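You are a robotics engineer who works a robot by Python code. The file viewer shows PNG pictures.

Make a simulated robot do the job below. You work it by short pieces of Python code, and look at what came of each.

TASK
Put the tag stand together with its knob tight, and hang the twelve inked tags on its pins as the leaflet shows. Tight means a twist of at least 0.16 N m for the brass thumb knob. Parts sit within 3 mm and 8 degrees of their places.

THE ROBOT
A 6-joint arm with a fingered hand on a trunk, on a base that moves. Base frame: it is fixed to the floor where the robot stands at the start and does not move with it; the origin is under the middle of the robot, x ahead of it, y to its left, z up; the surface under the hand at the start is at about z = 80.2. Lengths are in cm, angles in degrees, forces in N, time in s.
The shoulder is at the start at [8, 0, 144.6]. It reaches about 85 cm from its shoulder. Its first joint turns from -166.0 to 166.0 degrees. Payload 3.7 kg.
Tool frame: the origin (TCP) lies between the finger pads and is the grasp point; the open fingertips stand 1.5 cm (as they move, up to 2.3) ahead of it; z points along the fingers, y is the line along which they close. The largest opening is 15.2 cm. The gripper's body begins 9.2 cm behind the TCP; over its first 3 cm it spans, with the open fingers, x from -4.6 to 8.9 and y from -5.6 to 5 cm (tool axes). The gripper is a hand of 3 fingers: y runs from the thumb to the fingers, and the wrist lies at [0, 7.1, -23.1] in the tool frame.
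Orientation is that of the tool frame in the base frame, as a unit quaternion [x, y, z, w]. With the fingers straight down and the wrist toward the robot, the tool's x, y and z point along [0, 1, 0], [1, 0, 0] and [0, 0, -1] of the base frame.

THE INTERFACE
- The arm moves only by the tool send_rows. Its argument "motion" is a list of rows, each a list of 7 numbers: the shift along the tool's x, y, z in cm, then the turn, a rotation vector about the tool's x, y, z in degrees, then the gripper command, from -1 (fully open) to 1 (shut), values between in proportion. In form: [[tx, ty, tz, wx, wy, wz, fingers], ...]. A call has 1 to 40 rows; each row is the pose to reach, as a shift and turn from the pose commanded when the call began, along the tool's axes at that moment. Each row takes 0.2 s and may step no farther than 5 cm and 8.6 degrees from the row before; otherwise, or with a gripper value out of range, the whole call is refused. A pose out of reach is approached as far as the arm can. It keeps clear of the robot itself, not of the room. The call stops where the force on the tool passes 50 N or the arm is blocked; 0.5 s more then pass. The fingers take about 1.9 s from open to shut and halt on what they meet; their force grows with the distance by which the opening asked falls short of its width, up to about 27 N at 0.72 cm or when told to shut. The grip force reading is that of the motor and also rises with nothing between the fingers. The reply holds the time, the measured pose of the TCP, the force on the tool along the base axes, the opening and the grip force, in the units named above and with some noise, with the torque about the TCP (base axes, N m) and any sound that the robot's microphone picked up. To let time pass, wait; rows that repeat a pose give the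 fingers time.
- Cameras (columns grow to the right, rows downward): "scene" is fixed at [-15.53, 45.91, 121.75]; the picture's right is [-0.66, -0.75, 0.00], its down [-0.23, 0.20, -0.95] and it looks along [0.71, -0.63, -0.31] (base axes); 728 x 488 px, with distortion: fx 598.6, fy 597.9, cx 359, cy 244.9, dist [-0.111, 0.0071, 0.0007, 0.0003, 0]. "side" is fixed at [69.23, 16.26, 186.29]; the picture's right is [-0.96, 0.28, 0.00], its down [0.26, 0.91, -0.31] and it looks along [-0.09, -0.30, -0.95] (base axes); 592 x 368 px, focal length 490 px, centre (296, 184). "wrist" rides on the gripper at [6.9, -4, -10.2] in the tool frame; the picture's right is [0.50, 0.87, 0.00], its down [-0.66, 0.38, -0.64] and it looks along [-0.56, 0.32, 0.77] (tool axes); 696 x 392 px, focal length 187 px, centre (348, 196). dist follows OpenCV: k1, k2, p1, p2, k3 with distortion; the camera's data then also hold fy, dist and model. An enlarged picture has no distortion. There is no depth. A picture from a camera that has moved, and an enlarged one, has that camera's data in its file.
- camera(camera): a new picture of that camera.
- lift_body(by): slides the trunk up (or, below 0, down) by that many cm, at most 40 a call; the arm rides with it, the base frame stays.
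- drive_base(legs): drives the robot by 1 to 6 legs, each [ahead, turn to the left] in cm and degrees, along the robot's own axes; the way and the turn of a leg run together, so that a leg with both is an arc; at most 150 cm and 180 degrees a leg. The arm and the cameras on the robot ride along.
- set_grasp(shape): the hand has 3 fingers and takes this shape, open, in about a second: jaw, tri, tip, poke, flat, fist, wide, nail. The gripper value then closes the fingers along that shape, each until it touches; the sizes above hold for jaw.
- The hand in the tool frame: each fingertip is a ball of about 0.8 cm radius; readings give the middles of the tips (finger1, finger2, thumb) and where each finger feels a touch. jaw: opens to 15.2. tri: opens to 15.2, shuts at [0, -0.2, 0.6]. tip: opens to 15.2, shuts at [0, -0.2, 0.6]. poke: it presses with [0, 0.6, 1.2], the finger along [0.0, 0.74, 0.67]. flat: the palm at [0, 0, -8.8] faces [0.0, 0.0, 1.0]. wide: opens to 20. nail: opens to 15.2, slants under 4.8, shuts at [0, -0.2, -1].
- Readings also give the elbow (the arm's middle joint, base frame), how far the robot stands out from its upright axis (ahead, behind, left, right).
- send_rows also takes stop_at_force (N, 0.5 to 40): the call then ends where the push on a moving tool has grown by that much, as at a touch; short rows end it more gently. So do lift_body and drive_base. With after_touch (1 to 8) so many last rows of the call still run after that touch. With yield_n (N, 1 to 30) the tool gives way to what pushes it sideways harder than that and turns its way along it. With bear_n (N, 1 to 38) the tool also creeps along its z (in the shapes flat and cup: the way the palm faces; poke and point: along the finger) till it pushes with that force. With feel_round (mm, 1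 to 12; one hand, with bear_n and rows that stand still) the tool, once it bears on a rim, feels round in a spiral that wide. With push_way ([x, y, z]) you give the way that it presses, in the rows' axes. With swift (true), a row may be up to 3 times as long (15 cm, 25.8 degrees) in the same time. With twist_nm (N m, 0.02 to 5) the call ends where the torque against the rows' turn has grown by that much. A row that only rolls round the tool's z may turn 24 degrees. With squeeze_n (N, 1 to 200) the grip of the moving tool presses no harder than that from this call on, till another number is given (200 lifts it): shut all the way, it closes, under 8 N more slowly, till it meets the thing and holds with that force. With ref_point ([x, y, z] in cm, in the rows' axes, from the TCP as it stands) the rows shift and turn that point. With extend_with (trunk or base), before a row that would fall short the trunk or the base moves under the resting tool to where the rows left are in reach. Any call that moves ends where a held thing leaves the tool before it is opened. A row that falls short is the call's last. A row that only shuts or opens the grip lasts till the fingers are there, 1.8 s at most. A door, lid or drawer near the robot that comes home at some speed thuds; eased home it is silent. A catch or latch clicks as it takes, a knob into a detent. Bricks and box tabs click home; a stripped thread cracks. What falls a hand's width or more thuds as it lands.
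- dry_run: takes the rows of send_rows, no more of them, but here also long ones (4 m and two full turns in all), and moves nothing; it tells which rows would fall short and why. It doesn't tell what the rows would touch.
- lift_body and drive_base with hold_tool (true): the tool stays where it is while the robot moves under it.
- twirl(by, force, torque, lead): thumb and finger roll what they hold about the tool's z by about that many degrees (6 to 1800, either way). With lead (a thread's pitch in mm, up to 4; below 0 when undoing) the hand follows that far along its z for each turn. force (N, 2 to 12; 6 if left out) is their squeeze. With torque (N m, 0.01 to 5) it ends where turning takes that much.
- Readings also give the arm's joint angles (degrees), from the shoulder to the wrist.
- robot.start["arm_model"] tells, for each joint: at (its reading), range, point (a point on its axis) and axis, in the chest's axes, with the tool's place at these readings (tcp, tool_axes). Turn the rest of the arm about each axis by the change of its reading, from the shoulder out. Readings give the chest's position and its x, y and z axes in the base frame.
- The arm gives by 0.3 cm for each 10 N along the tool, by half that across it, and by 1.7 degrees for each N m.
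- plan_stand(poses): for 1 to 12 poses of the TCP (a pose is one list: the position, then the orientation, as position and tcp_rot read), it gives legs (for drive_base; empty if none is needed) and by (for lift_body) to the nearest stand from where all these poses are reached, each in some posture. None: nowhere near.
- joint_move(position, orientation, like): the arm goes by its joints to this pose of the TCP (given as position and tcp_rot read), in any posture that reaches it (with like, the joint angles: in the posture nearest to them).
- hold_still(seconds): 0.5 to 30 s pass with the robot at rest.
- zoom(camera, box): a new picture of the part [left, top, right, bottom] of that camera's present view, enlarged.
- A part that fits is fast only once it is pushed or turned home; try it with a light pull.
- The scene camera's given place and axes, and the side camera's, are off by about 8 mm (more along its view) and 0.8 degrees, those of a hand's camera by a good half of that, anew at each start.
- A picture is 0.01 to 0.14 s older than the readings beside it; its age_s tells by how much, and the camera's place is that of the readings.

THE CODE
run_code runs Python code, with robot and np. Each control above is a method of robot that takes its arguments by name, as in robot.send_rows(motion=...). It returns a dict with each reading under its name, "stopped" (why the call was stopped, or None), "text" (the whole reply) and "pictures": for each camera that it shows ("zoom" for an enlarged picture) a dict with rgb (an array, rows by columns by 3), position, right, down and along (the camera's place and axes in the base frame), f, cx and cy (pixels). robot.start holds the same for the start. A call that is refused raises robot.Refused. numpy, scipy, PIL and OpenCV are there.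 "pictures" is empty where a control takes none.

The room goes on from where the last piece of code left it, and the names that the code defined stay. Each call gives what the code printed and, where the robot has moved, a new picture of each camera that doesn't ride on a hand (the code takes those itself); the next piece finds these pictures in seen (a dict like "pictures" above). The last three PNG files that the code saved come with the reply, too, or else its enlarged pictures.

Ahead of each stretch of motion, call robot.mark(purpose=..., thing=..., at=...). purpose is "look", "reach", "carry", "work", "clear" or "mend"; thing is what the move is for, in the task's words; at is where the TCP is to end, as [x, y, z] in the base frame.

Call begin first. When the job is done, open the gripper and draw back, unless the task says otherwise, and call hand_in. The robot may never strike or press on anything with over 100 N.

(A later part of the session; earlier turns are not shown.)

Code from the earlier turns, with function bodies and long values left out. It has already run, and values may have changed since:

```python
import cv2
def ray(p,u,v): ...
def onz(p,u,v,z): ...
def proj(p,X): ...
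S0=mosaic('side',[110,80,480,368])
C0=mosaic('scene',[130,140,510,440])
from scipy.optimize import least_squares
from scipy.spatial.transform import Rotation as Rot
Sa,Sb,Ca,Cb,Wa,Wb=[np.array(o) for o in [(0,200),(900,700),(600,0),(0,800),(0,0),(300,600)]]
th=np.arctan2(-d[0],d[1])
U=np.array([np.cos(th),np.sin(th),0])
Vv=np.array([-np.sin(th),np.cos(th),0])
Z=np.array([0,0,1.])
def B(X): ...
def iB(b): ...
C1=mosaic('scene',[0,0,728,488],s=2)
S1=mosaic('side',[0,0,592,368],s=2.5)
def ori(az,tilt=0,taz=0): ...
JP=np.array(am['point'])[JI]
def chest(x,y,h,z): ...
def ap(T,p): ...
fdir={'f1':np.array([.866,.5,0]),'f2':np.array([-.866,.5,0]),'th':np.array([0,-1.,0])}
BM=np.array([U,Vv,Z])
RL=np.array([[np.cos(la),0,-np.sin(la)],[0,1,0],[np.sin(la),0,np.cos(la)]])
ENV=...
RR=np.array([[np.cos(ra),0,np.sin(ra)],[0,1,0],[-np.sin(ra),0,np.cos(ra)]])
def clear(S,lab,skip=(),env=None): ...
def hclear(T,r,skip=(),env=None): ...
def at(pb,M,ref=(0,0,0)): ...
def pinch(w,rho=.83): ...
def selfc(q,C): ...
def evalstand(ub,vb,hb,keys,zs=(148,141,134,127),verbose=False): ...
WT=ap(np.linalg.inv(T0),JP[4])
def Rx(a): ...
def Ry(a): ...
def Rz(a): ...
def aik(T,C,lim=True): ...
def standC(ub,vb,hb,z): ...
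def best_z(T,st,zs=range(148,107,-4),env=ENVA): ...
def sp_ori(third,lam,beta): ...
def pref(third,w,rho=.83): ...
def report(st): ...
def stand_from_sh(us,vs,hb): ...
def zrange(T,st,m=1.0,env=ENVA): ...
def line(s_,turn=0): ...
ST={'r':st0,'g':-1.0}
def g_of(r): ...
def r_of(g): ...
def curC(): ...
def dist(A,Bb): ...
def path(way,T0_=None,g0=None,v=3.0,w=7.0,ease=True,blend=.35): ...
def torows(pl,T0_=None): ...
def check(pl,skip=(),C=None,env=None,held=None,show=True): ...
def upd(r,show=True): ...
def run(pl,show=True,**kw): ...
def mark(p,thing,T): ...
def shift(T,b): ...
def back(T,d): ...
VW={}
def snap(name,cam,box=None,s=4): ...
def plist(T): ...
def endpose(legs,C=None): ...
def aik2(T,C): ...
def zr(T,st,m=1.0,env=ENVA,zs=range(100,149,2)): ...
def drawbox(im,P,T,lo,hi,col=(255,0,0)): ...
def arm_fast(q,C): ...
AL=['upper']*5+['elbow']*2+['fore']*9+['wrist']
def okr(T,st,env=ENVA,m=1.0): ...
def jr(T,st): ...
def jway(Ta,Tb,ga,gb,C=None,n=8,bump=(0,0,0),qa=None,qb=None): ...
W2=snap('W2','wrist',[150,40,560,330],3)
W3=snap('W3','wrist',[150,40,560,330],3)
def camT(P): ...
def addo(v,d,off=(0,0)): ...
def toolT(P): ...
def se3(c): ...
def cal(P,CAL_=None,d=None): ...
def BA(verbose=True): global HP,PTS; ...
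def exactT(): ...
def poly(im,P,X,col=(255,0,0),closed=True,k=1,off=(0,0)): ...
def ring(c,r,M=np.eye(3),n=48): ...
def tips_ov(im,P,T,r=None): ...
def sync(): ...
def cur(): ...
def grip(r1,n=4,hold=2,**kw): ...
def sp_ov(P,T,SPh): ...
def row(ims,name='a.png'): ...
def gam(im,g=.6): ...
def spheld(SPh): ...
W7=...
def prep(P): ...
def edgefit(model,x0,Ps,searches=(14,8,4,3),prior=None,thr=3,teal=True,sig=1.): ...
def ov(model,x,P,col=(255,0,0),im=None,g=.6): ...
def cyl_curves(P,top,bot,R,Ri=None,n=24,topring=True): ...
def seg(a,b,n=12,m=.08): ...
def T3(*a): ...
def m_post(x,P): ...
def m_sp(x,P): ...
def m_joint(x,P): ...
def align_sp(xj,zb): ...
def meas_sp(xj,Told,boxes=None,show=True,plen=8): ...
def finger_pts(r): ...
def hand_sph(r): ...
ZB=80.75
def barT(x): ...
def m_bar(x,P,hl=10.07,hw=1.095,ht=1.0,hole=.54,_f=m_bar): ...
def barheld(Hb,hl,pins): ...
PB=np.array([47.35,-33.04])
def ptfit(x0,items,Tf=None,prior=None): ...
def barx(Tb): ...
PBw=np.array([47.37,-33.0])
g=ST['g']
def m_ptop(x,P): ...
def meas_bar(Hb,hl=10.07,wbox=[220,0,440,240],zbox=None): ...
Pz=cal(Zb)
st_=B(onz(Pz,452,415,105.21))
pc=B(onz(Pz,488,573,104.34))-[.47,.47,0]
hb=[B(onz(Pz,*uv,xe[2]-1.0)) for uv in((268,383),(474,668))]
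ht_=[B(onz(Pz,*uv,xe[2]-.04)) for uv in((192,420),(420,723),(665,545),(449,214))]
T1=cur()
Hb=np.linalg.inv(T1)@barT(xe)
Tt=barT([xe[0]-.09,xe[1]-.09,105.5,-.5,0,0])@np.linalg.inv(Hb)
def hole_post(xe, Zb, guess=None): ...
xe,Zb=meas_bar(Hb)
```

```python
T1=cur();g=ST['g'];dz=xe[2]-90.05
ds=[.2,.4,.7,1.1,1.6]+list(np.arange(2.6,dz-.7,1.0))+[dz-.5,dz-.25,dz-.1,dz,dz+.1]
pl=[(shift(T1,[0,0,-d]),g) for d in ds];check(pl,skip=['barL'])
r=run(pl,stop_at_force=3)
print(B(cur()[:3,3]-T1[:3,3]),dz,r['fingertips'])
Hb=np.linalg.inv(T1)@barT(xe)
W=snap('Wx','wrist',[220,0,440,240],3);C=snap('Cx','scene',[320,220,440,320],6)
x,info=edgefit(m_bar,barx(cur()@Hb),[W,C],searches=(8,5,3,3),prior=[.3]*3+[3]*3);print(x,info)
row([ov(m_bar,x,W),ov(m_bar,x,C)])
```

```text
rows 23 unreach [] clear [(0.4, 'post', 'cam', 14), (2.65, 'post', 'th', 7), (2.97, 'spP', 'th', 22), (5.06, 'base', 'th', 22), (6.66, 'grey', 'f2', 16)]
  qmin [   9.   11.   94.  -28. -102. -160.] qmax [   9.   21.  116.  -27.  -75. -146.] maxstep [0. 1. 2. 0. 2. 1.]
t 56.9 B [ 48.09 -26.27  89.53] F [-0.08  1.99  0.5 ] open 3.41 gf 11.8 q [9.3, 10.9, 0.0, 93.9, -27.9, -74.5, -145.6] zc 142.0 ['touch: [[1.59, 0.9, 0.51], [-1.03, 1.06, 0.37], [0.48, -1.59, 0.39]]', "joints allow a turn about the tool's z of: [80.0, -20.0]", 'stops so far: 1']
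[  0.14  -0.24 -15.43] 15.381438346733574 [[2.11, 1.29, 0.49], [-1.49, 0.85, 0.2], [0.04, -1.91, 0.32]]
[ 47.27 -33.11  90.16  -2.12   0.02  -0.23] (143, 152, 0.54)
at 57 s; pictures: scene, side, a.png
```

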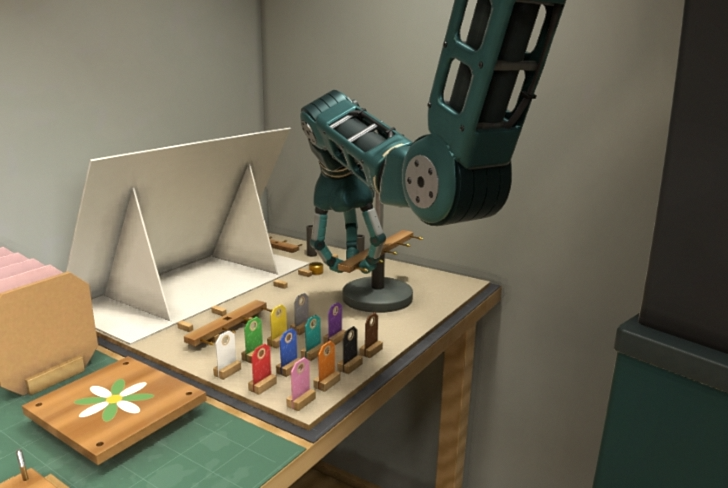

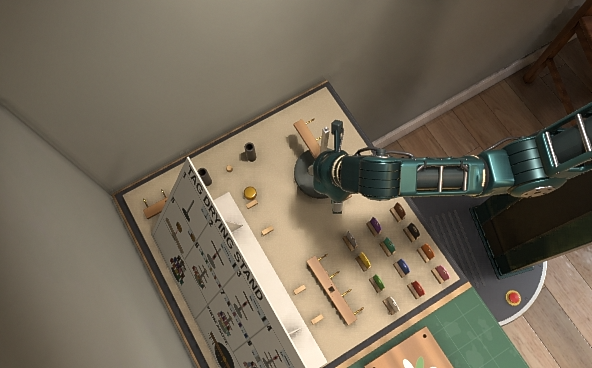

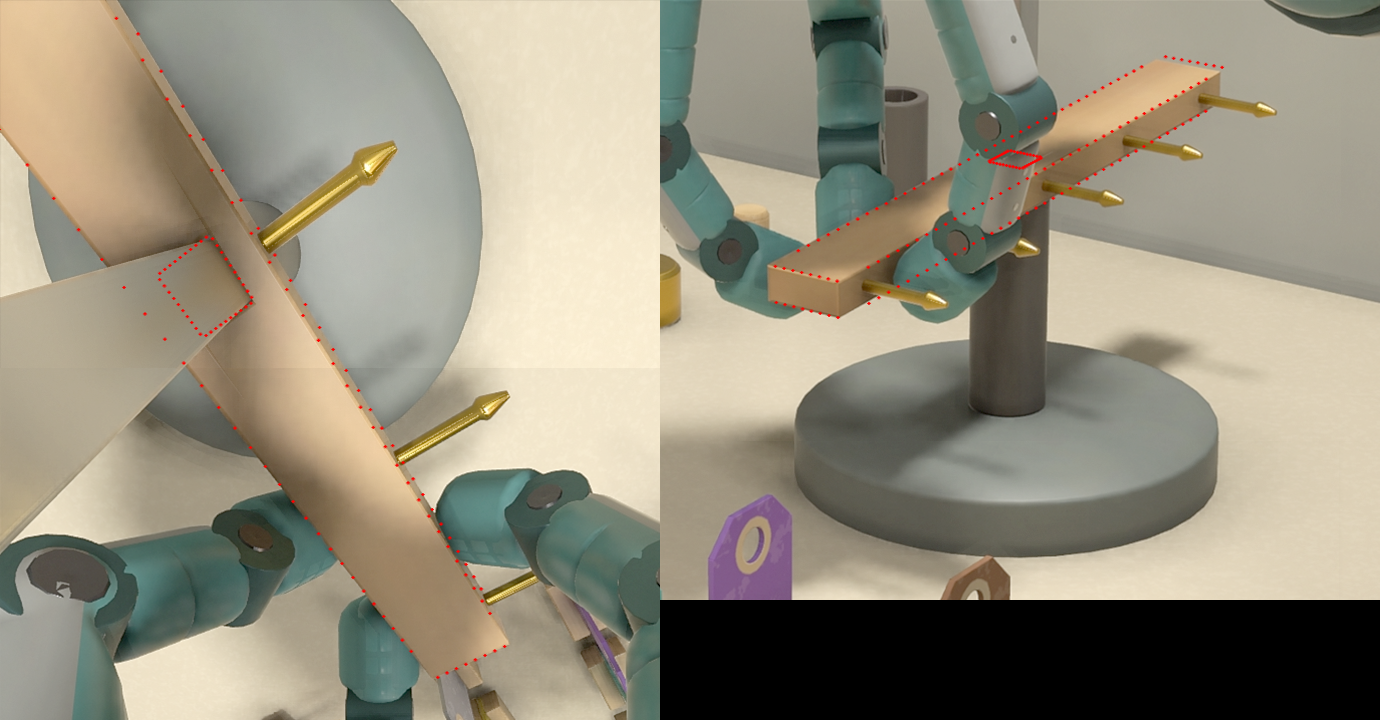

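```python
S1['cam']='side';C1['cam']='scene'
def vline(*a):
    A=[];b=[]
    for P,uv in a:
        Pc=cal(P);d=B(ray(Pc,*uv));c=B(Pc['position']);n=np.array([-d[1],d[0]]);n/=np.linalg.norm(n);A.append(n);b.append(n@c[:2])
    x=np.linalg.lstsq(np.array(A),np.array(b),rcond=None)[0];return x,np.array(A)@x-b
print('room corner',vline((S1,(0,258)),(S1,(140,373)),(C1,(521,100)),(W2,(400,555)),(W3,(380,595))))
print('table edge',[B(onz(cal(W2),*uv,79.75))[:2] for uv in((567,0),(540,200),(520,360))],[B(onz(cal(S1),*uv,79.75))[:2] for uv in((821,203),(279,488))])
print('leaflet top corner',B(T3((W7,(92,810)),(S1,(470,394)))),'bottom',B(T3((W2,(668,465)),(S1,(379,592)))))
print('rib foot',B(T3((W2,(953,349)),(C1,(553,546)))),'rib top',B(T3((W2,(802,812)),(C1,(499,324)))))
print('peg',B(T3((W7,(334,165)),(VW['Cx'],(95,212)))))
for n in('S0','S1','S2','hS'):print(n,B(PTS[n]))
print('short',[B(onz(cal(S0),*(Sa+uv),81.95)) for uv in[(197,583),(225,635),(349,502)]],[B(onz(cal(C0),*(Ca+uv),81.95)) for uv in[(375,654),(414,637)]],[B(onz(cal(W7),*uv,81.95)) for uv in[(335,345),(307,338)]])
```

```text
room corner (array([ 90.99, -54.11]), array([-0.02,  0.04, -0.03,  0.22, -0.2 ]))
table edge [array([ 62.41, -53.47]), array([ 71.66, -53.56]), array([ 85.16, -53.57])] [array([ 32.61, -53.06]), array([ 90.61, -53.37])]
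leaflet top corner [ 71.46 -39.83 107.42] bottom [ 86.84 -39.76  81.17]
rib foot [ 68.49 -31.45  81.36] rib top [ 74.2  -31.55 101.7 ]
peg [ 64.32 -44.44  82.11]
S0 [ 75.67 -48.    81.44]
S1 [ 80.04 -48.06  81.44]
S2 [ 84.44 -48.09  81.45]
hS [ 80.09 -44.47  81.98]
short [array([ 85.73, -45.53,  81.95]), array([ 85.69, -43.21,  81.95]), array([ 79.56, -45.47,  81.95])] [array([ 74.22, -42.96,  81.95]), array([ 74.32, -45.2 ,  81.95])] [array([ 73.67, -43.02,  81.95]), array([ 74.06, -44.44,  81.95])]
at 57 s; pictures: none, as the robot has not moved
```

```python
ENV['wall']=('b',[0,-64.0,100],[200,10,200]);ENV['leaf']=('b',[79.15,-18.8,94.3],[.3,21.05,15.3],RL)
ENV['rib1']=('b',[73.3,-31.5,91],[2,.2,11],RR);ENV['rib2']=('b',[73.3,-6.0,91],[2,.2,11],RR)
ENV['barL']=('b',[PB[0],PB[1],89.55],[1.1,10.07,.5])
for i,dv in enumerate((-8.84,-4.42,0,4.42,8.84)):ENV['pL%d'%i]=('b',[PB[0]-2.36,PB[1]+dv,89.55],[1.27,.22,.22])
ENV['sp2']=('c',[64.6,-44.6],.7,ZB,82.15)
PR=-fdir['f1']*.95+[0,0,.45]
for lam in(140,150):
  G=at([*B(PTS['sp3'])[:2],86.1],sp_ori('f1',lam,28),PR)
  for z in(130,128,126):
    C=curC();C[2,3]=z;print(lam,z,aik(G,C))
G=at([*B(PTS['sp3'])[:2],86.1],sp_ori('f1',148,28),PR)
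C2=curC();C2[2,3]=128;pre=shift(G,[-.3,.3,14+3.5])
T1=cur();g=g_of(3.0)
w1=shift(T1,[0,1,3]);w2=at([50,-24.5,98.5],ori(115,5,150));w3=at([58,-31,102],ori(100,22,150))
pl=path([(w1,None),(w2,None),(w3,None),(pre,None)],g0=g);check(pl)
for dz in(3,6,10,14):
    C=curC();C[2,3]-=dz;check([(shift(pre,[0,0,-dz]),g)],C=C)
check(path([(G,None)],shift(pre,[0,0,-14]),g,v=1),C=C2)
```

```text
140 130 None
140 128 [ 13.23  57.02  23.85 -57.09 -53.44 -74.51]
140 126 [ 13.23  54.24  34.35 -52.76 -57.88 -82.16]
150 130 [ 15.83  52.04  30.18 -51.59 -44.06 -85.62]
150 128 [ 15.83  50.07  38.77 -46.77 -48.39 -92.56]
150 126 [ 15.83  49.31  44.72 -43.7  -52.05 -97.36]
rows 14 unreach [] clear [(-1.24, 'leaf', 'f2', 12), (0.1, 'barL', 'th', 0), (0.3, 'post', 'cam', 0), (0.57, 'pL4', 'f1', 0), (2.2, 'barL', 'f2', 1)]
  qmin [   8.   11.   49.  -43.  -86. -147.] qmax [ 15.  49. 110. -26. -57. -98.] maxstep [ 1.  5. 10.  2.  5.  6.]
rows 1 unreach [] clear [(-1.08, 'leaf', 'f2', 0), (4.52, 'wall', 'th', 0), (7.88, 'rib1', 'f2', 0), (10.52, 'post', 'fore', 0), (11.55, 'leaf', 'wrist', 0)]
  qmin [ 15.  49.  49. -43. -57. -98.] qmax [ 15.  49.  49. -43. -57. -98.] maxstep 
rows 1 unreach [] clear [(0.4, 'leaf', 'f2', 0), (4.52, 'wall', 'th', 0), (7.18, 'rib1', 'f2', 0), (8.08, 'post', 'fore', 0), (9.49, 'leaf', 'wrist', 0)]
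  qmin [ 15.  49.  49. -43. -57. -98.] qmax [ 15.  49.  49. -43. -57. -98.] maxstep 
rows 1 unreach [] clear [(2.36, 'leaf', 'f2', 0), (4.15, 'sp3', 'f1', 0), (4.52, 'wall', 'th', 0), (5.35, 'post', 'fore', 0), (7.37, 'leaf', 'wrist', 0)]
  qmin [ 15.  49.  49. -43. -57. -98.] qmax [ 15.  49.  49. -43. -57. -98.] maxstep 
rows 1 unreach [] clear [(1.87, 'sp3', 'f1', 0), (3.77, 'post', 'fore', 0), (4.33, 'leaf', 'f2', 0), (4.52, 'wall', 'th', 0), (6.39, 'leaf', 'wrist', 0)]
  qmin [ 15.  49.  49. -43. -57. -98.] qmax [ 15.  49.  49. -43. -57. -98.] maxstep 
rows 6 unreach [] clear [(0.76, 'sp3', 'th', 3), (0.78, 'sp3', 'f2', 4), (2.02, 'table', 'f1', 5), (2.08, 'sp2', 'f1', 5), (3.54, 'post', 'fore', 4)]
  qmin [ 15.  49.  37. -49. -56. -98.] qmax [ 15.  51.  48. -44. -50. -89.] maxstep [0. 1. 3. 1. 2. 2.]
at 57 s; pictures: none, as the robot has not moved
```

```python
C2=curC();C2[2,3]-=13;pre=shift(G,[-5.5,0,13+6])
pl=path([(w1,None),(w2,None),(w3,None),(pre,None)],g0=g);o,bad=check(pl)
worst=9
for dz in(3,6,10,13):
    C=curC();C[2,3]-=dz;worst=min(worst,check([(shift(pre,[0,0,-dz]),g)],C=C,show=False)[0][0][0])
pl2=path([(shift(G,[-.8,0,4]),None),(shift(G,[0,0,2.6]),None)],shift(pre,[0,0,-13]),g,v=2);o2,bad2=check(pl2,C=C2);print(worst)
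if worst>1.5 and not bad and not bad2 and o[0][0]>-.1:
    mark('clear','long bar',w1)
    run([(T1,g),(T1,g)]+pl[:2])
    mark('reach','second spacer',G)
    run(pl[2:])
    upd(robot.lift_body(by=-13))
    pl2=path([(shift(G,[-.8,0,4]),None),(shift(G,[0,0,2.6]),None)],v=2);run(pl2)
    W=snap('W11','wrist',[150,40,560,300],3);P=cal(W);im=gam(W['rgb'],.8)
    poly(im,P,ring(PTS['sp3'],1.08));poly(im,P,ring(PTS['sp3'],.75));poly(im,P,ring(PTS['sp3']-6.2*Z,1.08),(0,255,0));row([im])
```

```text
rows 14 unreach [] clear [(0.09, 'barL', 'th', 0), (0.3, 'post', 'cam', 0), (0.56, 'pL4', 'f1', 0), (1.91, 'barL', 'f2', 1), (3.32, 'leaf', 'f2', 13)]
  qmin [   8.   11.   71.  -37.  -86. -147.] qmax [  18.   39.  110.  -27.  -64. -110.] maxstep [2. 4. 6. 2. 5. 5.]
rows 5 unreach [] clear [(1.44, 'sp3', 'f1', 4), (2.1, 'post', 'fore', 0), (2.38, 'sp3', 'f2', 2), (3.08, 'sp1', 'f1', 0), (3.97, 'sp2', 'f1', 4)]
  qmin [  15.   41.   42.  -46.  -63. -109.] qmax [ 18.  50.  68. -38. -53. -94.] maxstep [1. 3. 9. 3. 3. 5.]
1.91
t 58.8 B [ 48.47 -25.07  93.65] F [0.  0.  0.4] open 4.43 gf 0.1 q [7.8, 11.3, 0.0, 102.2, -27.6, -82.0, -147.0] zc 142.0 ["joints allow a turn about the tool's z of: [60.0, -20.0]", 'stops so far: 1']
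t 61.8 B [ 64.03 -44.13 104.83] F [0.01 0.41 0.3 ] open 4.43 gf 0.1 q [18.5, 39.1, 0.0, 71.4, -36.5, -64.3, -110.3] zc 142.0 ["joints allow a turn about the tool's z of: [100.0, -40.0]", 'stops so far: 1']
t 63.9 B [ 64.   -44.15  92.14] F [ 0.88 -0.96 -0.4 ] open 4.43 gf 0.0 q [18.5, 39.2, 0.0, 71.8, -36.5, -64.5, -110.5] zc 128.96 ['stops so far: 1']
t 65.4 B [ 69.36 -44.15  88.73] F [ 0.5   0.69 -0.2 ] open 4.43 gf 0.0 q [15.3, 49.9, 0.0, 43.0, -45.8, -53.0, -93.9] zc 128.96 ["joints allow a turn about the tool's z of: [20.0, -50.0]", 'stops so far: 1']
at 65 s; pictures: scene, side, a.png
```

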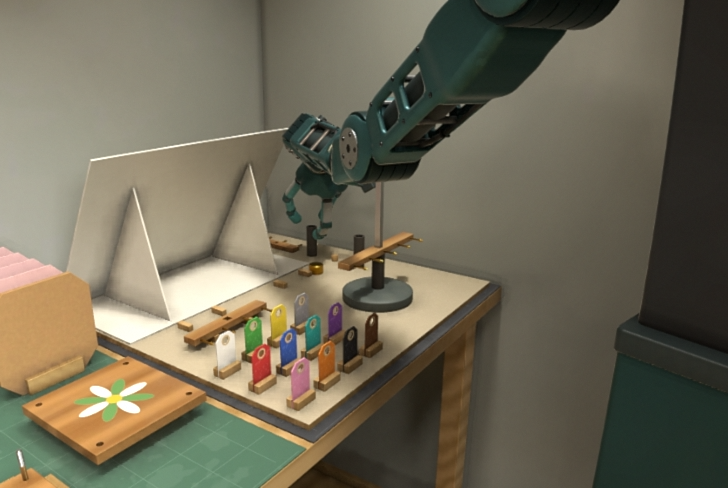

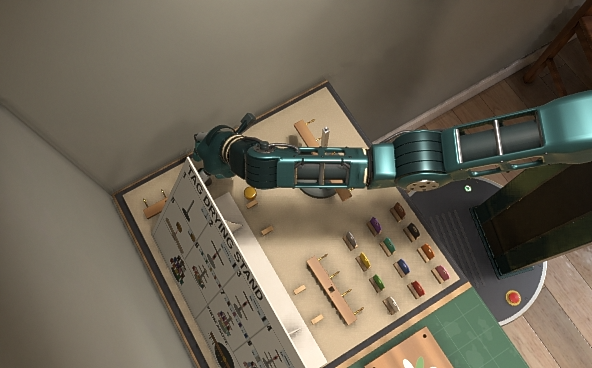

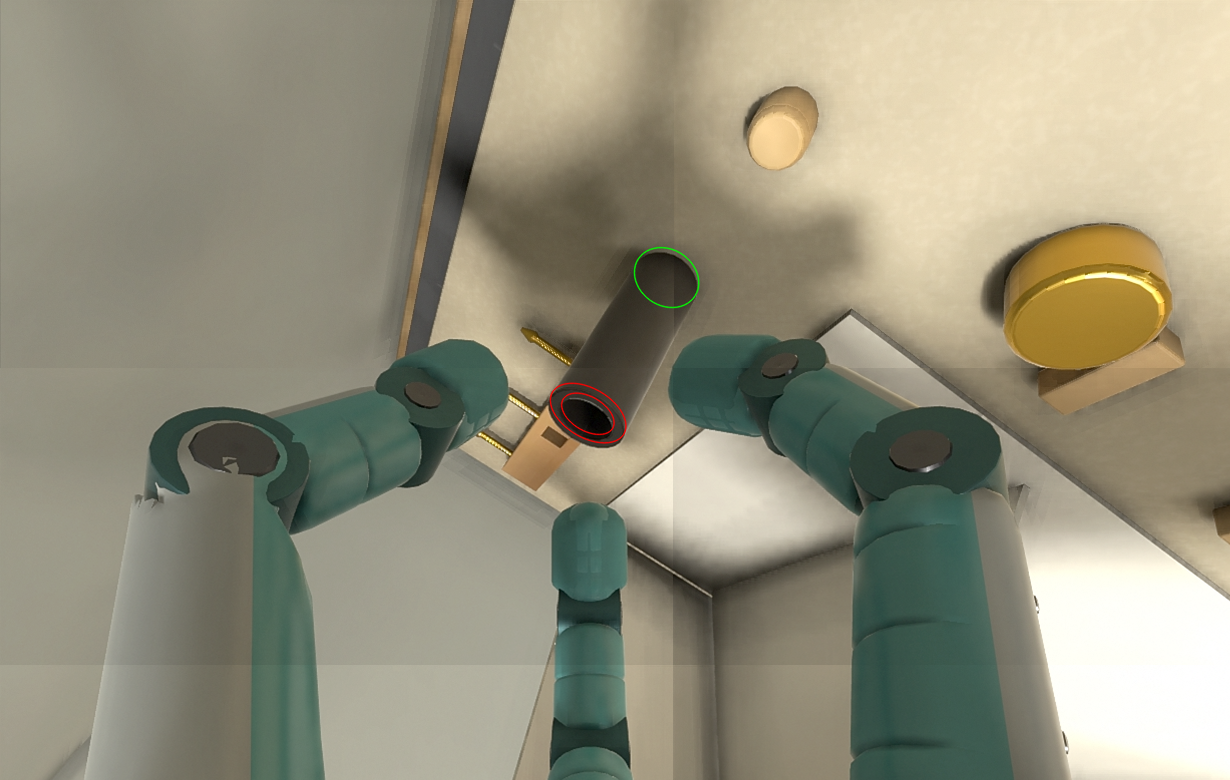

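```python
addo('W11',dict(sp3=(588,418),S0=(521,329),hS=(554,436),lcor=(851,316),knob=(1084,320)))
run(path([(G,None)],v=1.2))
r=grip(1.7,n=4,hold=1,squeeze_n=8)
Tg=cur();SPh=ap(np.linalg.inv(Tg),[PTS['sp3'],PTS['sp3']-6.22*Z])
ENV['sp3']=('c',[70.4,-44.6],.7,ZB,82.15)
Ttop=at([*PB,106.0],sp_ori('f1',135,28),SPh[1])
pl=path([(shift(Tg,[0,0,2.8]),None),(shift(Tg,[-5.5,0,7]),None)],v=2);o,bad=check(pl,held=spheld(SPh),skip=['sp3','table'])
if r['grasp_force']>3 and not bad and o[0][0]>1:
    mark('carry','second spacer',shift(Ttop,[0,0,-16]))
    run(pl);upd(robot.lift_body(by=13))
    via=at([55,-38.5,106.8],sp_ori('f1',140,28),SPh[1])
    pl=path([(via,None),(Ttop,None)]);o,bad=check(pl,held=spheld(SPh))
    if not bad and o[0][0]>.6:
        run(pl)
        X=ap(cur(),SPh);xj=np.r_[X[0],X[1],1.09,.75,*PB,104.33,0,.49,0,0,.05,0,0,0]
        W=snap('Wx','wrist',[295,100,395,235],6);C=snap('Cx','scene',[355,105,410,200],6);S=snap('Sx','side',[300,95,360,170],6);S['plen']=12
        row([ov(m_joint,xj,P) for P in(W,C,S)])
```

```text
t 66.5 B [ 69.49 -44.11  85.8 ] F [ 0.69 -0.5  -0.5 ] open 4.43 gf 0.1 q [15.3, 51.5, 0.0, 33.3, -50.9, -47.6, -86.0] zc 128.96 ["joints allow a turn about the tool's z of: [10.0, -40.0]", 'stops so far: 1']
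t 69.3 B [ 69.48 -44.09  85.84] F [ 0.89 -0.14  0.1 ] open 2.62 gf 5.8 q [15.3, 51.5, 0.0, 33.4, -50.9, -47.7, -86.1] zc 128.96 ['mean force: [-0.05, 0.08, 0.03]', 'touch: [[0.46, 0.46, 0.58], [-1.25, 0.27, 0.51], [-0.2, -1.55, 0.5]]', "joints allow a turn about the tool's z of: [10.0, -40.0]", 'stops so far: 1']
  tips [[1.07, 0.57, 0.35], [-1.62, 0.88, 0.47], [0.04, -2.17, 0.46]] r [1.21 1.84 2.17]
rows 7 unreach [] clear [(2.18, 'post', 'fore', 6), (3.27, 'sp2', 'f1', 0), (3.83, 'leafbase', 'held', 0), (4.02, 'sp2', 'held', 3), (4.17, 'leafbase', 'f1', 0)]
  qmin [  15.   39.   37.  -49.  -66. -111.] qmax [ 18.  50.  73. -36. -50. -89.] maxstep [1. 3. 9. 3. 4. 5.]
t 71.2 B [ 63.94 -44.15  92.93] F [ 0.43 -0.32 -0.6 ] open 2.36 gf 5.8 q [18.6, 39.7, 0.0, 72.5, -36.1, -65.5, -111.5] zc 128.96 ['touch: [[0.33, 0.43, 0.58], [-1.28, 0.34, 0.62], [-0.24, -1.45, 0.52]]', "joints allow a turn about the tool's z of: [100.0, -40.0]", 'stops so far: 1']
t 73.2 B [ 64.02 -44.21 105.83] F [-0.01 -0.41 -0.2 ] open 2.31 gf 5.6 q [18.6, 39.7, 0.0, 72.1, -36.2, -65.3, -111.2] zc 141.91 ['touch: [[0.4, 0.41, 0.68], [-1.29, 0.32, 0.59], [-0.21, -1.5, 0.54]]', 'stops so far: 1']
rows 10 unreach [] clear [(0.68, 'post', 'held', 9), (3.44, 'post', 'f1', 8), (5.14, 'leaf', 'f2', 0), (5.34, 'wall', 'th', 0), (7.51, 'leaf', 'held', 0)]
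  qmin [  12.   16.   77.  -47. -100. -122.] qmax [  18.   38.  129.  -36.  -69. -113.] maxstep [1. 3. 8. 2. 6. 2.]
t 75.7 B [ 46.55 -32.23 111.24] F [-0.44 -0.09  0.  ] open 2.42 gf 4.0 q [12.2, 16.7, 0.0, 128.7, -47.7, -100.4, -122.3] zc 141.91 ['touch: [-, [-1.33, 0.34, 0.62], [-0.21, -1.54, 0.52]]', "joints allow a turn about the tool's z of: [20.0, -50.0]", 'stops so far: 1']
at 76 s; pictures: scene, side, a.png
```

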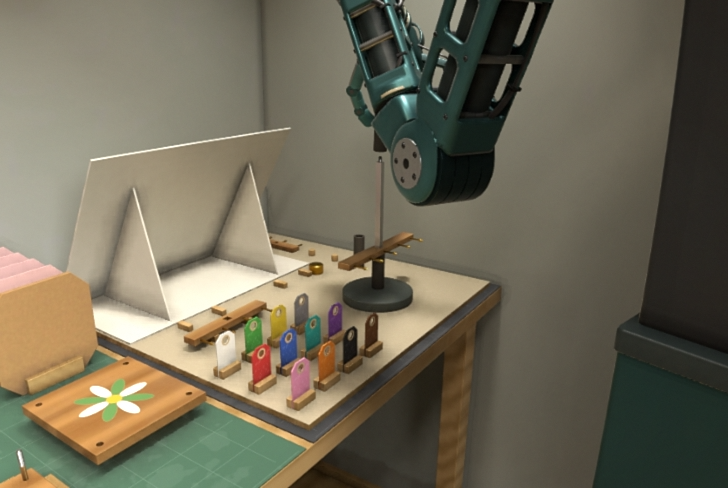

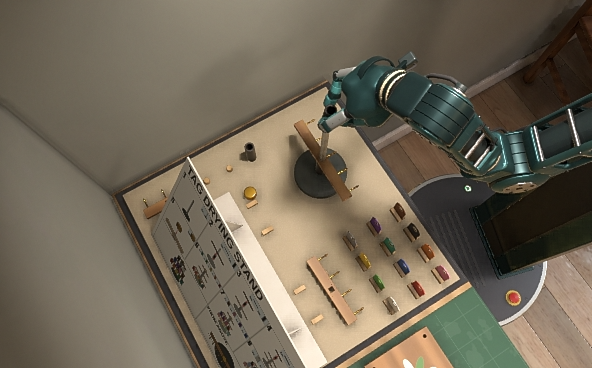

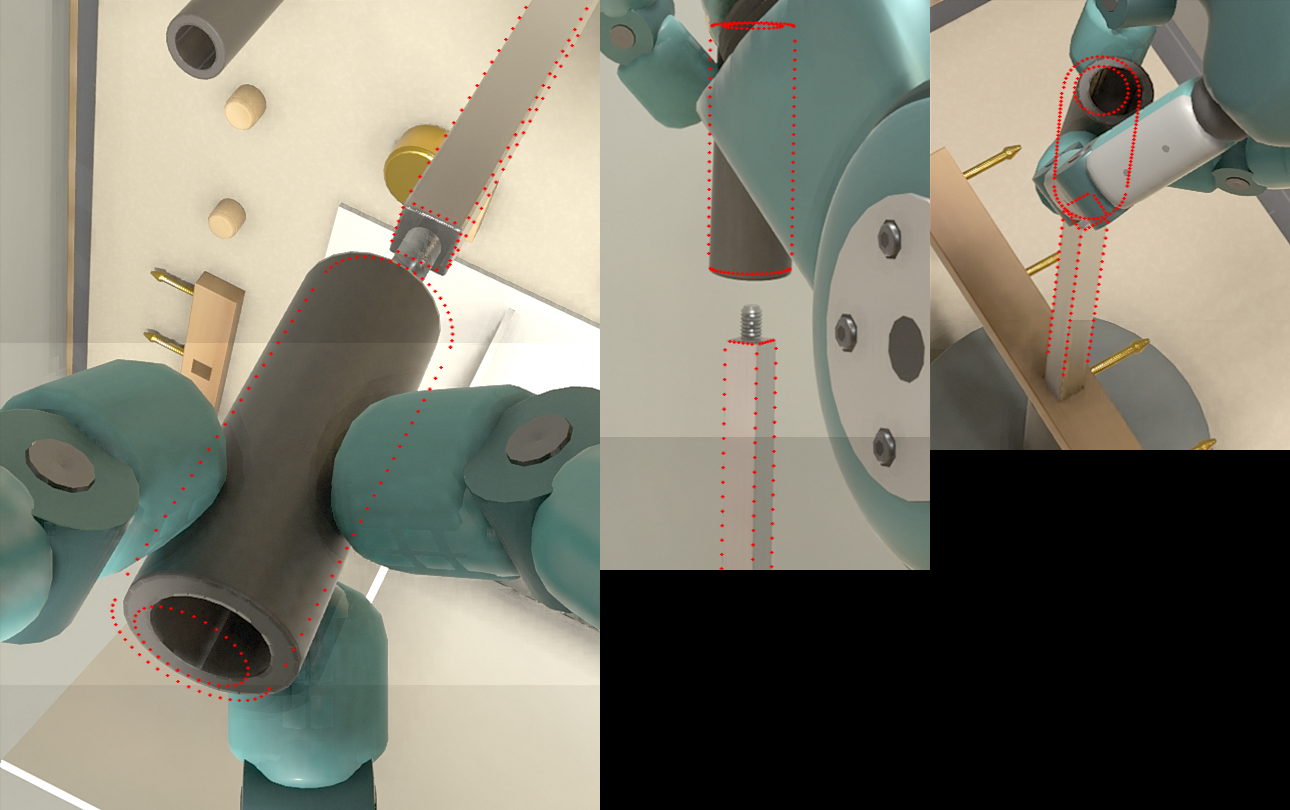

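```python
top=T3((W,(211,634)),(S,(185,92)));bot=T3((W,(374,306)),(C,(150,273)))
xj[:3]=top;xj[3:6]=bot
xj,info=edgefit(m_joint,xj,[W,C,S],searches=(9,6,4,3),prior=[.4]*6+[.02,.02,.2,.2,.05,3,.01]+[.1]*3+[.05]*3)
a=B(xj[:3]-xj[3:6]);print(B(xj[3:6]),np.degrees(a[:2]/a[2]),np.linalg.norm(a),xj[8:13],B(xj[13:16]),info)
if abs(np.linalg.norm(a)-6.22)<.12 and info[0]>250:
    T1=cur();Tt=align_sp(xj,104.62)@T1
    run([(shift(Tt,[0,0,d]),ST['g']) for d in(.8,.4,0,0)])
    xj=meas_sp(xj,T1)
```

```text
[ 47.51 -33.22 106.13] [-4.17  3.83] 6.298826941935903 [ 47.36 -33.04 104.34  -0.26   0.49] [0.03 0.01 0.08] (352, 361, 0.45)
t 77.0 B [ 46.85 -32.42 109.78] F [ 0.92 -0.04  0.3 ] open 2.46 gf 3.1 q [13.3, 19.2, 0.0, 123.8, -46.4, -103.1, -124.2] zc 141.91 ['touch: [-, [-1.24, 0.31, 0.64], [-0.31, -1.45, 0.54]]', "joints allow a turn about the tool's z of: [20.0, -50.0]", 'stops so far: 1']
bottom [ 47.4  -32.96 104.59] off [0.07 0.07] tilt [ 0.47 -1.39] L 6.2 post [ 47.33 -33.03 104.32  -2.22   0.49] wo [-0.02  0.1   0.08] (309, 317, 0.45)
at 77 s; pictures: scene, side, a.png
```

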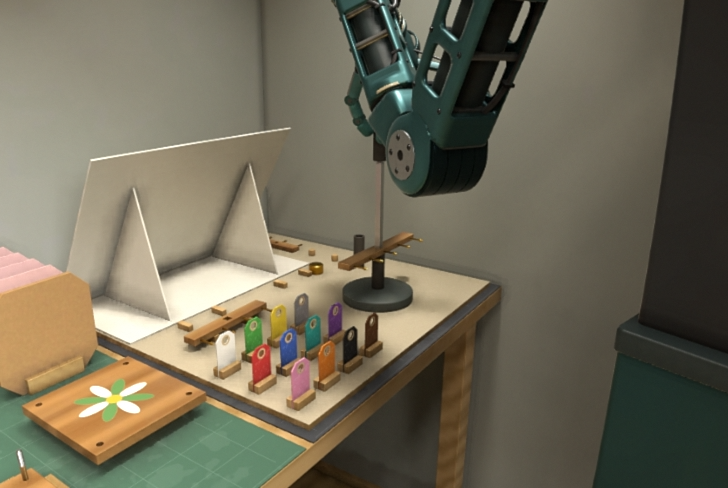

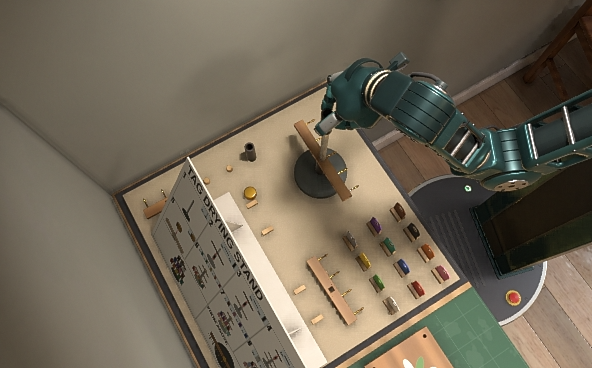

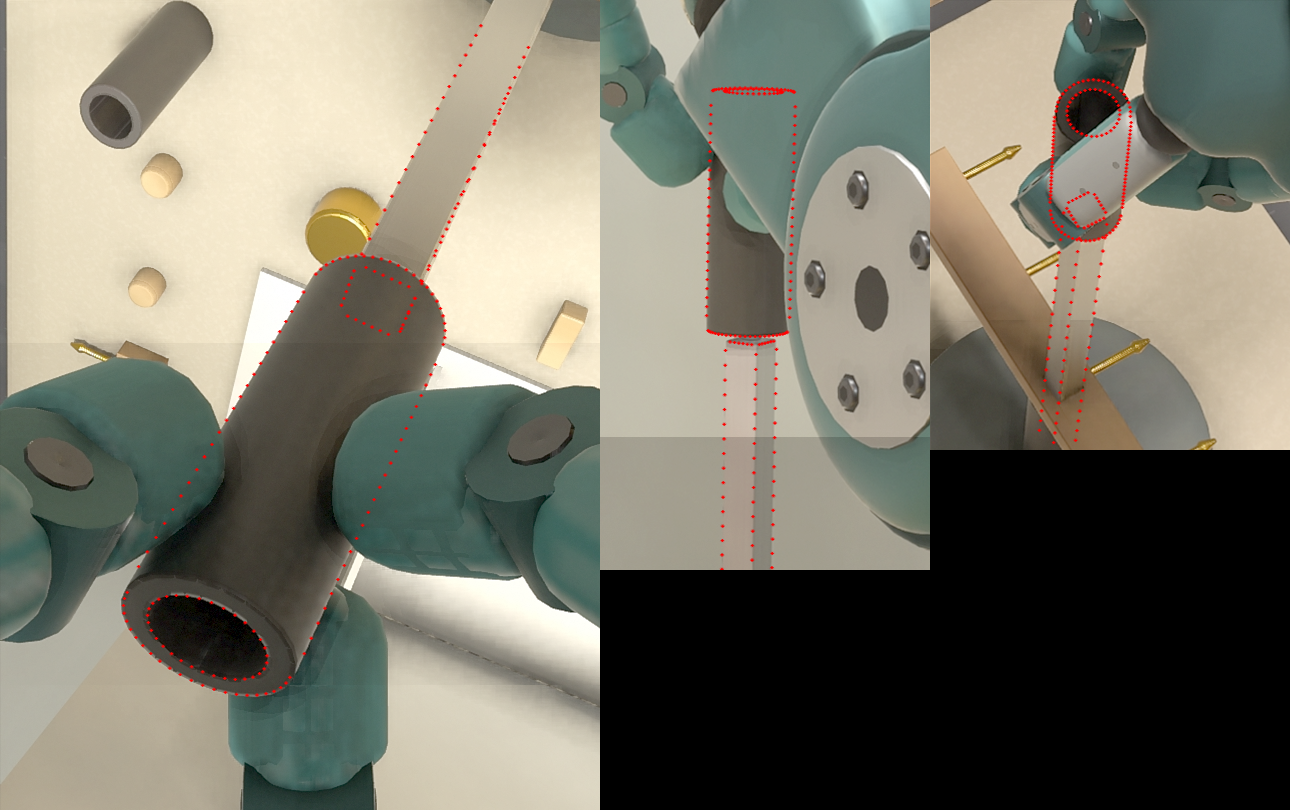

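```python
T1=cur();Tt=shift(align_sp(xj,104.55)@T1,[.02,.02,0]);g=ST['g'];dz=104.55-90.1
ds=[0,0,.2,.4,.6,.9,1.3,1.9]+list(np.arange(2.9,dz-.7,1.0))+[dz-.5,dz-.25,dz-.1,dz,dz+.1]
pl=[(shift(Tt,[0,0,-d]),g) for d in ds];o,bad=check(pl,skip=['spP'])
S_,lab=hand_sph(2);S_[:,:3]=ap(pl[-1][0],S_[:,:3]);k=[i for i,l in enumerate(lab) if l in('palm','body')];print(clear(S_[k],[lab[i] for i in k],env={'post':ENV['post']}))
r=run(pl,stop_at_force=3)
print(B(cur()[:3,3]-T1[:3,3]),dz)
row([gam(snap('Wx','wrist',[270,60,430,240],3)['rgb']),gam(snap('Cx','scene',[330,170,430,290],5)['rgb'])])
```

```text
rows 24 unreach [] clear [(-0.19, 'post', 'th', 10), (1.2, 'post', 'f1', 7), (2.64, 'barL', 'f1', 23), (3.24, 'pL2', 'f1', 23), (np.float64(7.7), 'column', 'arm', 19)]
  qmin [  12.    6.  106.  -48. -102. -123.] qmax [  12.   18.  125.  -46.  -81. -101.] maxstep [0. 1. 2. 0. 2. 2.]
[(0.41, 'post', 'palm')]
t 84.8 B [ 46.77 -32.29  95.14] F [ 0.09 -0.44  0.9 ] open 2.46 gf 3.7 q [12.6, 5.8, 0.0, 105.8, -47.0, -80.1, -100.5] zc 141.91 ['touch: [-, [-1.31, 0.32, 0.62], [-0.3, -1.52, 0.49]]', "joints allow a turn about the tool's z of: [50.0, -60.0]", 'stops so far: 1']
[ -0.17  -0.1  -14.57] 14.450000000000003
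at 85 s; pictures: scene, side, a.png
```

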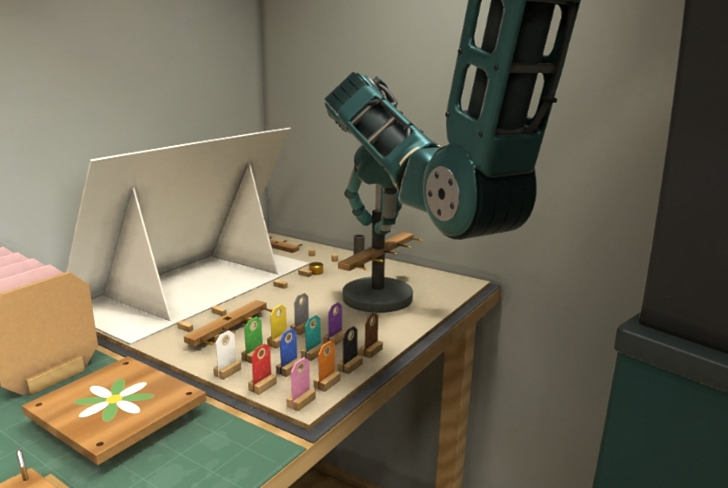

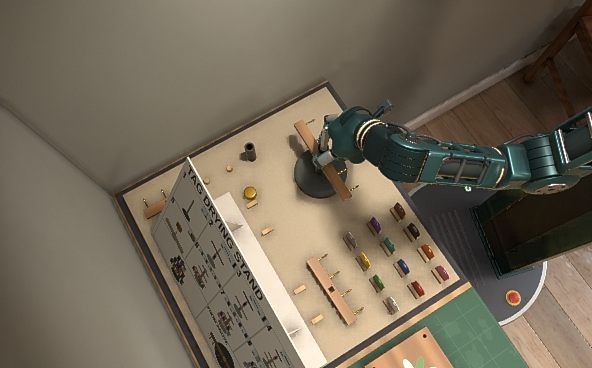

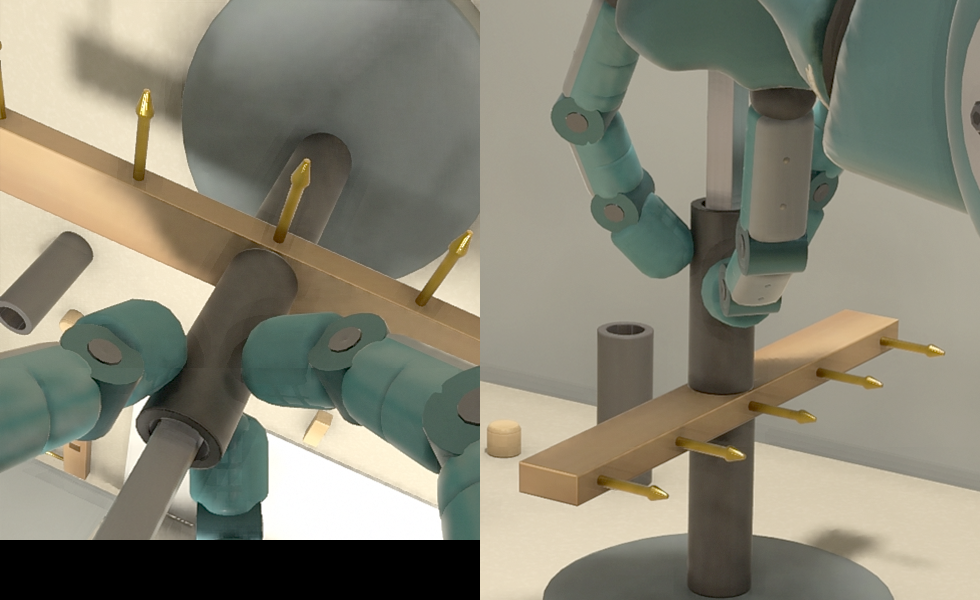

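```python
ENV['spP']=('c',list(PB),1.1,82.8,96.3)
CA=curC()
def pinchT(c,third,lam,beta,gam=0,off=.95):
    az={'th':lam,'f1':lam+120,'f2':lam-120}[third];l=np.radians(lam);ax=np.cos(l)*U+np.sin(l)*Vv
    return at(c,Rot.from_rotvec(ax*np.radians(gam)).as_matrix()@ori(az,beta,lam),-fdir[third]*off+[0,0,.45])
def hc_nt(T,r,skip=()):
    S,lab=hand_sph(r);S[:,:3]=ap(T,S[:,:3]);k=[i for i,l in enumerate(lab) if l[-1] not in'789'];j=[i for i,l in enumerate(lab) if l[-1]=='7']
    return clear(S[k],[lab[i] for i in k],skip)[:2],round(float((S[j,2]-ZB).min()),2)
for lam in(150,155,160,165):
  for beta in(36,40,44,48):
    for gam in(0,8):
      T=pinchT([77.0,-44.4,81.45],'f2',lam,beta,gam)
      w=ap(T,WT);sh=ap(CA,JP[1]);Dh=np.linalg.norm((w-sh)[:2])
      if Dh>60.65:continue
      C=CA.copy();C[2,3]=w[2]+min(6,np.sqrt(60.66**2-Dh**2)*.6);q=aik(T,C)
      print(lam,beta,gam,round(Dh,1),round(C[2,3],1),q.round() if q is not None else None,hc_nt(T,2.6),clear(arm_fast(q,C)[0],AL)[:2] if q is not None else '')
```

```text
155 48 0 60.2 105.2 [ 14.  74.  26. -33. -76. -48.] ([(-0.47, 'knob', 'cam'), (-0.01, 'leafbase', 'f16')], 0.85) [(0.93, 'barL', 'elbow'), (1.5, 'pL4', 'elbow')]
155 48 8 60.0 104.6 [ 11.  73.  28. -42. -76. -47.] ([(-0.57, 'leafbase', 'f16'), (-0.56, 'knob', 'cam')], 0.36) [(0.43, 'barL', 'elbow'), (1.23, 'pL4', 'elbow')]
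160 48 0 59.8 106.5 [ 15.  71.  30. -31. -73. -54.] ([(-0.01, 'leafbase', 'f16'), (0.16, 'knob', 'cam')], 0.85) [(0.55, 'barL', 'elbow'), (0.98, 'pL4', 'elbow')]
160 48 8 59.4 105.5 [ 12.  69.  35. -39. -75. -54.] ([(-0.57, 'leafbase', 'f16'), (-0.24, 'table', 'f16')], 0.36) [(-0.97, 'barL', 'elbow'), (-0.15, 'pL4', 'elbow')]
165 44 8 60.2 105.0 [ 13.  74.  26. -37. -72. -59.] ([(-0.38, 'leafbase', 'f16'), (-0.05, 'table', 'f16')], 0.49) [(0.9, 'barL', 'elbow'), (1.49, 'pL4', 'elbow')]
165 48 0 59.6 106.5 [ 16.  70.  33. -27. -72. -60.] ([(-0.01, 'leafbase', 'f16'), (0.32, 'table', 'th6')], 0.85) [(-0.04, 'barL', 'elbow'), (0.18, 'pL4', 'elbow')]
165 48 8 58.9 105.5 [ 14.  67.  40. -35. -73. -61.] ([(-0.57, 'leafbase', 'f16'), (-0.24, 'table', 'f16')], 0.36) [(-2.09, 'barL', 'elbow'), (-1.37, 'pL4', 'elbow')]
at 85 s; pictures: none, as the robot has not moved
```

```python
ENVA={k:ENV[k] for k in('table','wall','leaf','post','rib1','rib2','barL','spP')};ENVA['tags']=('b',[43.9,-8.4,83.7],[6.5,9.7,3.1])
for st in [(4.5,-21,-35),(3,-22,-45),(2.5,-22,-55),(2,-23,-60)]:
  print('STAND',st)
  for lam,beta in((180,30),(180,36),(177,33),(183,36)):
    T=pinchT([78.3,-44.4,81.45],'th',lam,beta)
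    r=zr(T,st,env=ENVA,m=-9,zs=range(104,135))
    print('  ',lam,beta,hc_nt(T,2.6),r and (r[1],round(r[2][0],1),r[2][1:]))
ENVF=dict(ENVA);ENVF['barM']=('b',[PB[0]-1.25,PB[1],96.75],[2.35,7.85,.5]);ENVF['spP']=('c',list(PB),1.1,82.8,103.4)
ENVG=dict(ENVF);ENVG['barS']=('b',[PB[0]-1.25,PB[1],103.9],[2.35,5.65,.5])
ENVH={k:ENV[k] for k in('wall','leaf','post','rib1','rib2','base','barL','spP','knob')};ENVH['barM']=ENVF['barM']
def listok(items,st,env,hskip=()):
    out=[]
    for k,T in items:
        if hclear(T,2.7,hskip,ENVH)[0][0]<.6 and hskip is not None:continue
        r=zr(T,st,1.,env,zs=range(106,149,2))
        if r:out.append(f'{k}:{r[0]}-{r[1]}({r[2][2][5]})')
    return ' '.join(out)
for st in[(2.5,-22,-55),(3.5,-14,-40),(3,-8,-35),(-4,-12,-55)]:
    print('STAND',st)
    print('  M',listok([('pick',at([59.6,-5.1,82.4],ori(120),(0,0,.35))),('top',at([PB[0]+.45,PB[1]+4.4,106.5],ori(120),(0,0,.35)))],st,ENVA))
    print('  sp1',listok([(f'{lam}/{b}',at([58.8,-44.6,86.1],sp_ori('f1',lam,b),PR)) for lam in(90,105,120) for b in(15,28,38)],st,ENVF))
    print('  sp top',listok([(f'{lam}/{b}',at([*PB,111.5],sp_ori('f1',lam,b),PR)) for lam in(135,160,180) for b in(28,38)],st,ENVA))
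    print('  knob',listok([(az,at([63.4,-36.9,81.7],ori(az),(0,0,.4))) for az in range(-180,180,15)],st,ENVG,['knob']))
    print('  knobtop',listok([(az,at([*PB,105.6],ori(az),(0,0,.4))) for az in range(0,180,15)],st,ENVA,['post']))
```

```text
STAND (4.5, -21, -35)
   180 30 ([(0.5, 'wall', 'cam'), (0.86, 'leafbase', 'f26')], 1.39) (127, 0.8, (123, [-14, 47, 42, 44, -28, 132]))
   180 36 ([(0.5, 'wall', 'cam'), (0.6, 'leafbase', 'f26')], 1.21) (128, 1.3, (125, [-14, 44, 40, 67, -22, 109]))
   177 33 ([(0.6, 'wall', 'cam'), (0.71, 'leafbase', 'f26')], 1.3) (128, 0.5, (127, [-15, 48, 31, 70, -17, 106]))
   183 36 ([(0.38, 'wall', 'cam'), (0.64, 'leafbase', 'f26')], 1.21) (127, 2.0, (125, [-13, 46, 37, 73, -26, 102]))
STAND (3, -22, -45)
   180 30 ([(0.5, 'wall', 'cam'), (0.86, 'leafbase', 'f26')], 1.39) (123, 1.6, (120, [-27, 52, 40, 38, -28, 139]))
   180 36 ([(0.5, 'wall', 'cam'), (0.6, 'leafbase', 'f26')], 1.21) (125, 2.1, (123, [-27, 49, 36, 64, -20, 113]))
   177 33 ([(0.6, 'wall', 'cam'), (0.71, 'leafbase', 'f26')], 1.3) (125, 1.3, (122, [-28, 49, 39, 42, -20, 136]))
   183 36 ([(0.38, 'wall', 'cam'), (0.64, 'leafbase', 'f26')], 1.21) (124, 2.8, (123, [-26, 50, 32, 72, -23, 104]))
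STAND (2.5, -22, -55)
   180 30 ([(0.5, 'wall', 'cam'), (0.86, 'leafbase', 'f26')], 1.39) (121, 2.1, (118, [-39, 56, 35, 36, -27, 141]))
   180 36 ([(0.5, 'wall', 'cam'), (0.6, 'leafbase', 'f26')], 1.21) (122, 2.5, (122, [-38, 53, 27, 72, -17, 104]))
   177 33 ([(0.6, 'wall', 'cam'), (0.71, 'leafbase', 'f26')], 1.3) (122, 1.7, (120, [-39, 53, 35, 38, -20, 139]))
   183 36 ([(0.38, 'wall', 'cam'), (0.64, 'leafbase', 'f26')], 1.21) (122, 3.2, (121, [-37, 54, 29, 70, -22, 106]))
STAND (2, -23, -60)
   180 30 ([(0.5, 'wall', 'cam'), (0.86, 'leafbase', 'f26')], 1.39) (119, 2.6, (117, [-45, 58, 32, 35, -25, 143]))
   180 36 ([(0.5, 'wall', 'cam'), (0.6, 'leafbase', 'f26')], 1.21) (121, 3.0, (121, [-45, 56, 24, 74, -15, 103]))
   177 33 ([(0.6, 'wall', 'cam'), (0.71, 'leafbase', 'f26')], 1.3) (121, 2.1, (119, [-46, 55, 32, 36, -18, 142]))
   183 36 ([(0.38, 'wall', 'cam'), (0.64, 'leafbase', 'f26')], 1.21) (120, 3.6, (120, [-44, 56, 26, 70, -20, 106]))
STAND (2.5, -22, -55)
  M pick:108-124(-100) top:144-148(-134)
  sp1 
  sp top 135/38:106-112(-148) 160/28:138-148(-127) 160/38:130-148(-136) 180/28:136-148(-141) 180/38:142-148(-122)
  knob 
  knobtop 105:146-148(-124) 120:142-148(-140) 135:140-148(-153) 150:138-148(-165)
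STAND (3.5, -14, -40)
  M pick:118-138(-85) top:142-148(-147)
  sp1 90/28:126-126(-41) 105/28:130-134(-45) 120/28:132-140(-48)
  sp top 135/28:144-148(-109) 135/38:132-148(-126) 160/28:136-148(-139) 160/38:140-148(-121) 180/28:140-148(-143) 180/38:144-148(-134)
  knob 
  knobtop 90:146-148(-123) 105:142-148(-140) 120:140-148(-152) 135:138-148(-164)
STAND (3, -8, -35)
  M pick:120-142(-84) top:140-148(-154)
  sp1 90/28:120-122(-46) 90/38:122-122(-38) 105/28:126-132(-48) 120/28:130-138(-53)
  sp top 135/28:138-148(-124) 135/38:126-148(-131) 160/28:134-148(-143) 160/38:136-148(-132) 180/28:134-148(-150) 180/38:138-148(-144)
  knob 
  knobtop 75:148-148(-114) 90:142-148(-133) 105:138-148(-148) 120:136-148(-160) 135:136-148(-170) 165:142-148(169)
STAND (-4, -12, -55)
  M pick:106-120(-98) top:136-148(-146)
  sp1 120/28:124-124(-60)
  sp top 135/28:138-148(-110) 135/38:118-148(-133) 160/28:130-148(-138) 160/38:122-148(-142) 180/28:130-148(-146) 180/38:124-148(-144)
  knob 
  knobtop 75:146-148(-102) 90:140-148(-122) 105:136-148(-138) 120:132-148(-152) 135:130-148(-163) 150:140-148(-169)
at 85 s; pictures: none, as the robot has not moved
```

```python
def simlegs(legs,C=None,n=8):
    C=curC() if C is None else C
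    x,y,z=C[:3,3];h=np.arctan2(C[1,0],C[0,0]);out=[]
    for a,t in legs:
        t=np.radians(t)
        for k in range(n):
            ch=a/n*np.sinc(t/n/2/np.pi);x+=ch*np.cos(h+t/n/2);y+=ch*np.sin(h+t/n/2);h+=t/n;out.append(chest(x,y,np.degrees(h),z))
    return out
def stB(C): return np.r_[B(C[:3,3])[:2],np.degrees(np.arctan2(C[1,0],C[0,0])-th)]
def foot(C):
    a=np.linspace(0,2*np.pi,72);p=ap(C,np.c_[27*np.cos(a),30.4*np.sin(a),0*a])@BM.T;return p[:,0].max(),p[:,1].min()
print(stB(curC()),foot(curC()))
tgt=np.array([2.8,-22,-52])
def mk(x): return [[-6,-35],[0,x[0]],[x[1],x[2]]]
s_=least_squares(lambda x:stB(simlegs(mk(x))[-1])-tgt,[-50,24,50]);legs=[[round(float(a),1) for a in l] for l in mk(s_.x)];print(legs)
Cs=simlegs(legs);print('foot max u',max(foot(C)[0] for C in Cs).round(1),'min v',min(foot(C)[1] for C in Cs).round(1))
T1=cur();g=g_of(2.7)
H=at([45.5,-22,100],sp_ori('f1',140,26),PR)
lam=np.radians(135);w1=shift(T1,[3.5*np.cos(lam),3.5*np.sin(lam),1.5])
pl=path([(w1,None),(H,None)],g0=g);check(pl)
for C in Cs[::3]+[Cs[-1]]:
    q=aik(H,C);S_,sc=arm_fast(q,C);print(stB(C).round(),q.round(),round(sc,1),clear(S_,AL)[0])
```

```text
[  6.03  -1.67 -15.22] (np.float64(33.26679113241536), np.float64(-31.84950435697389))
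[[-6.0, -35.0], [0.0, -69.3], [25.0, 67.6]]
foot max u 32.7 min v -50.3
rows 6 unreach [] clear [(0.48, 'spP', 'th', 0), (0.83, 'post', 'th', 0), (3.11, 'pL3', 'f1', 0), (5.25, 'pL4', 'f1', 2), (np.float64(6.3), 'column', 'arm', 5)]
  qmin [  -5.   -4.  109.  -53.  -95. -102.] qmax [  12.    4.  127.  -47.  -82. -100.] maxstep [5. 3. 6. 2. 3. 1.]
[  5.  -1. -20.] [ -11.   -2.  126.  -53.  -96. -100.] 6.5 (21.42, 'orange', 'elbow')
[  3.  -0. -33.] [-26.   2. 121. -54. -97. -98.] 7.1 (21.7, 'orange', 'elbow')
[  2.   1. -46.] [-40.   7. 115. -55. -96. -97.] 7.4 (22.12, 'orange', 'elbow')
[  1.   2. -68.] [-64.  11. 109. -56. -97. -94.] 7.1 (22.74, 'orange', 'elbow')
[  1.   2. -94.] [-91.  17. 101. -56. -97. -92.] 5.8 (23.67, 'orange', 'elbow')
[   1.    2. -120.] [-116.   22.   92.  -55.  -94.  -90.] -0.8 (24.81, 'orange', 'elbow')
[ -2.  -7. -94.] [-104.   22.   92.  -60. -104.  -83.] 2.4 (24.64, 'black', 'elbow')
Traceback (most recent call last):
  File "code67", line 23, in <module>
    q=aik(H,C);S_,sc=arm_fast(q,C);print(stB(C).round(),q.round(),round(sc,1),clear(S_,AL)[0])
                     ~~~~~~~~^^^^^
  File "code26", line 8, in arm_fast
    a=-np.radians(q[0]);e=np.array([np.cos(a),np.sin(a),0])
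                  ~^^^
TypeError: 'NoneType' object is not subscriptable
at 85 s; pictures: none, as the robot has not moved
```

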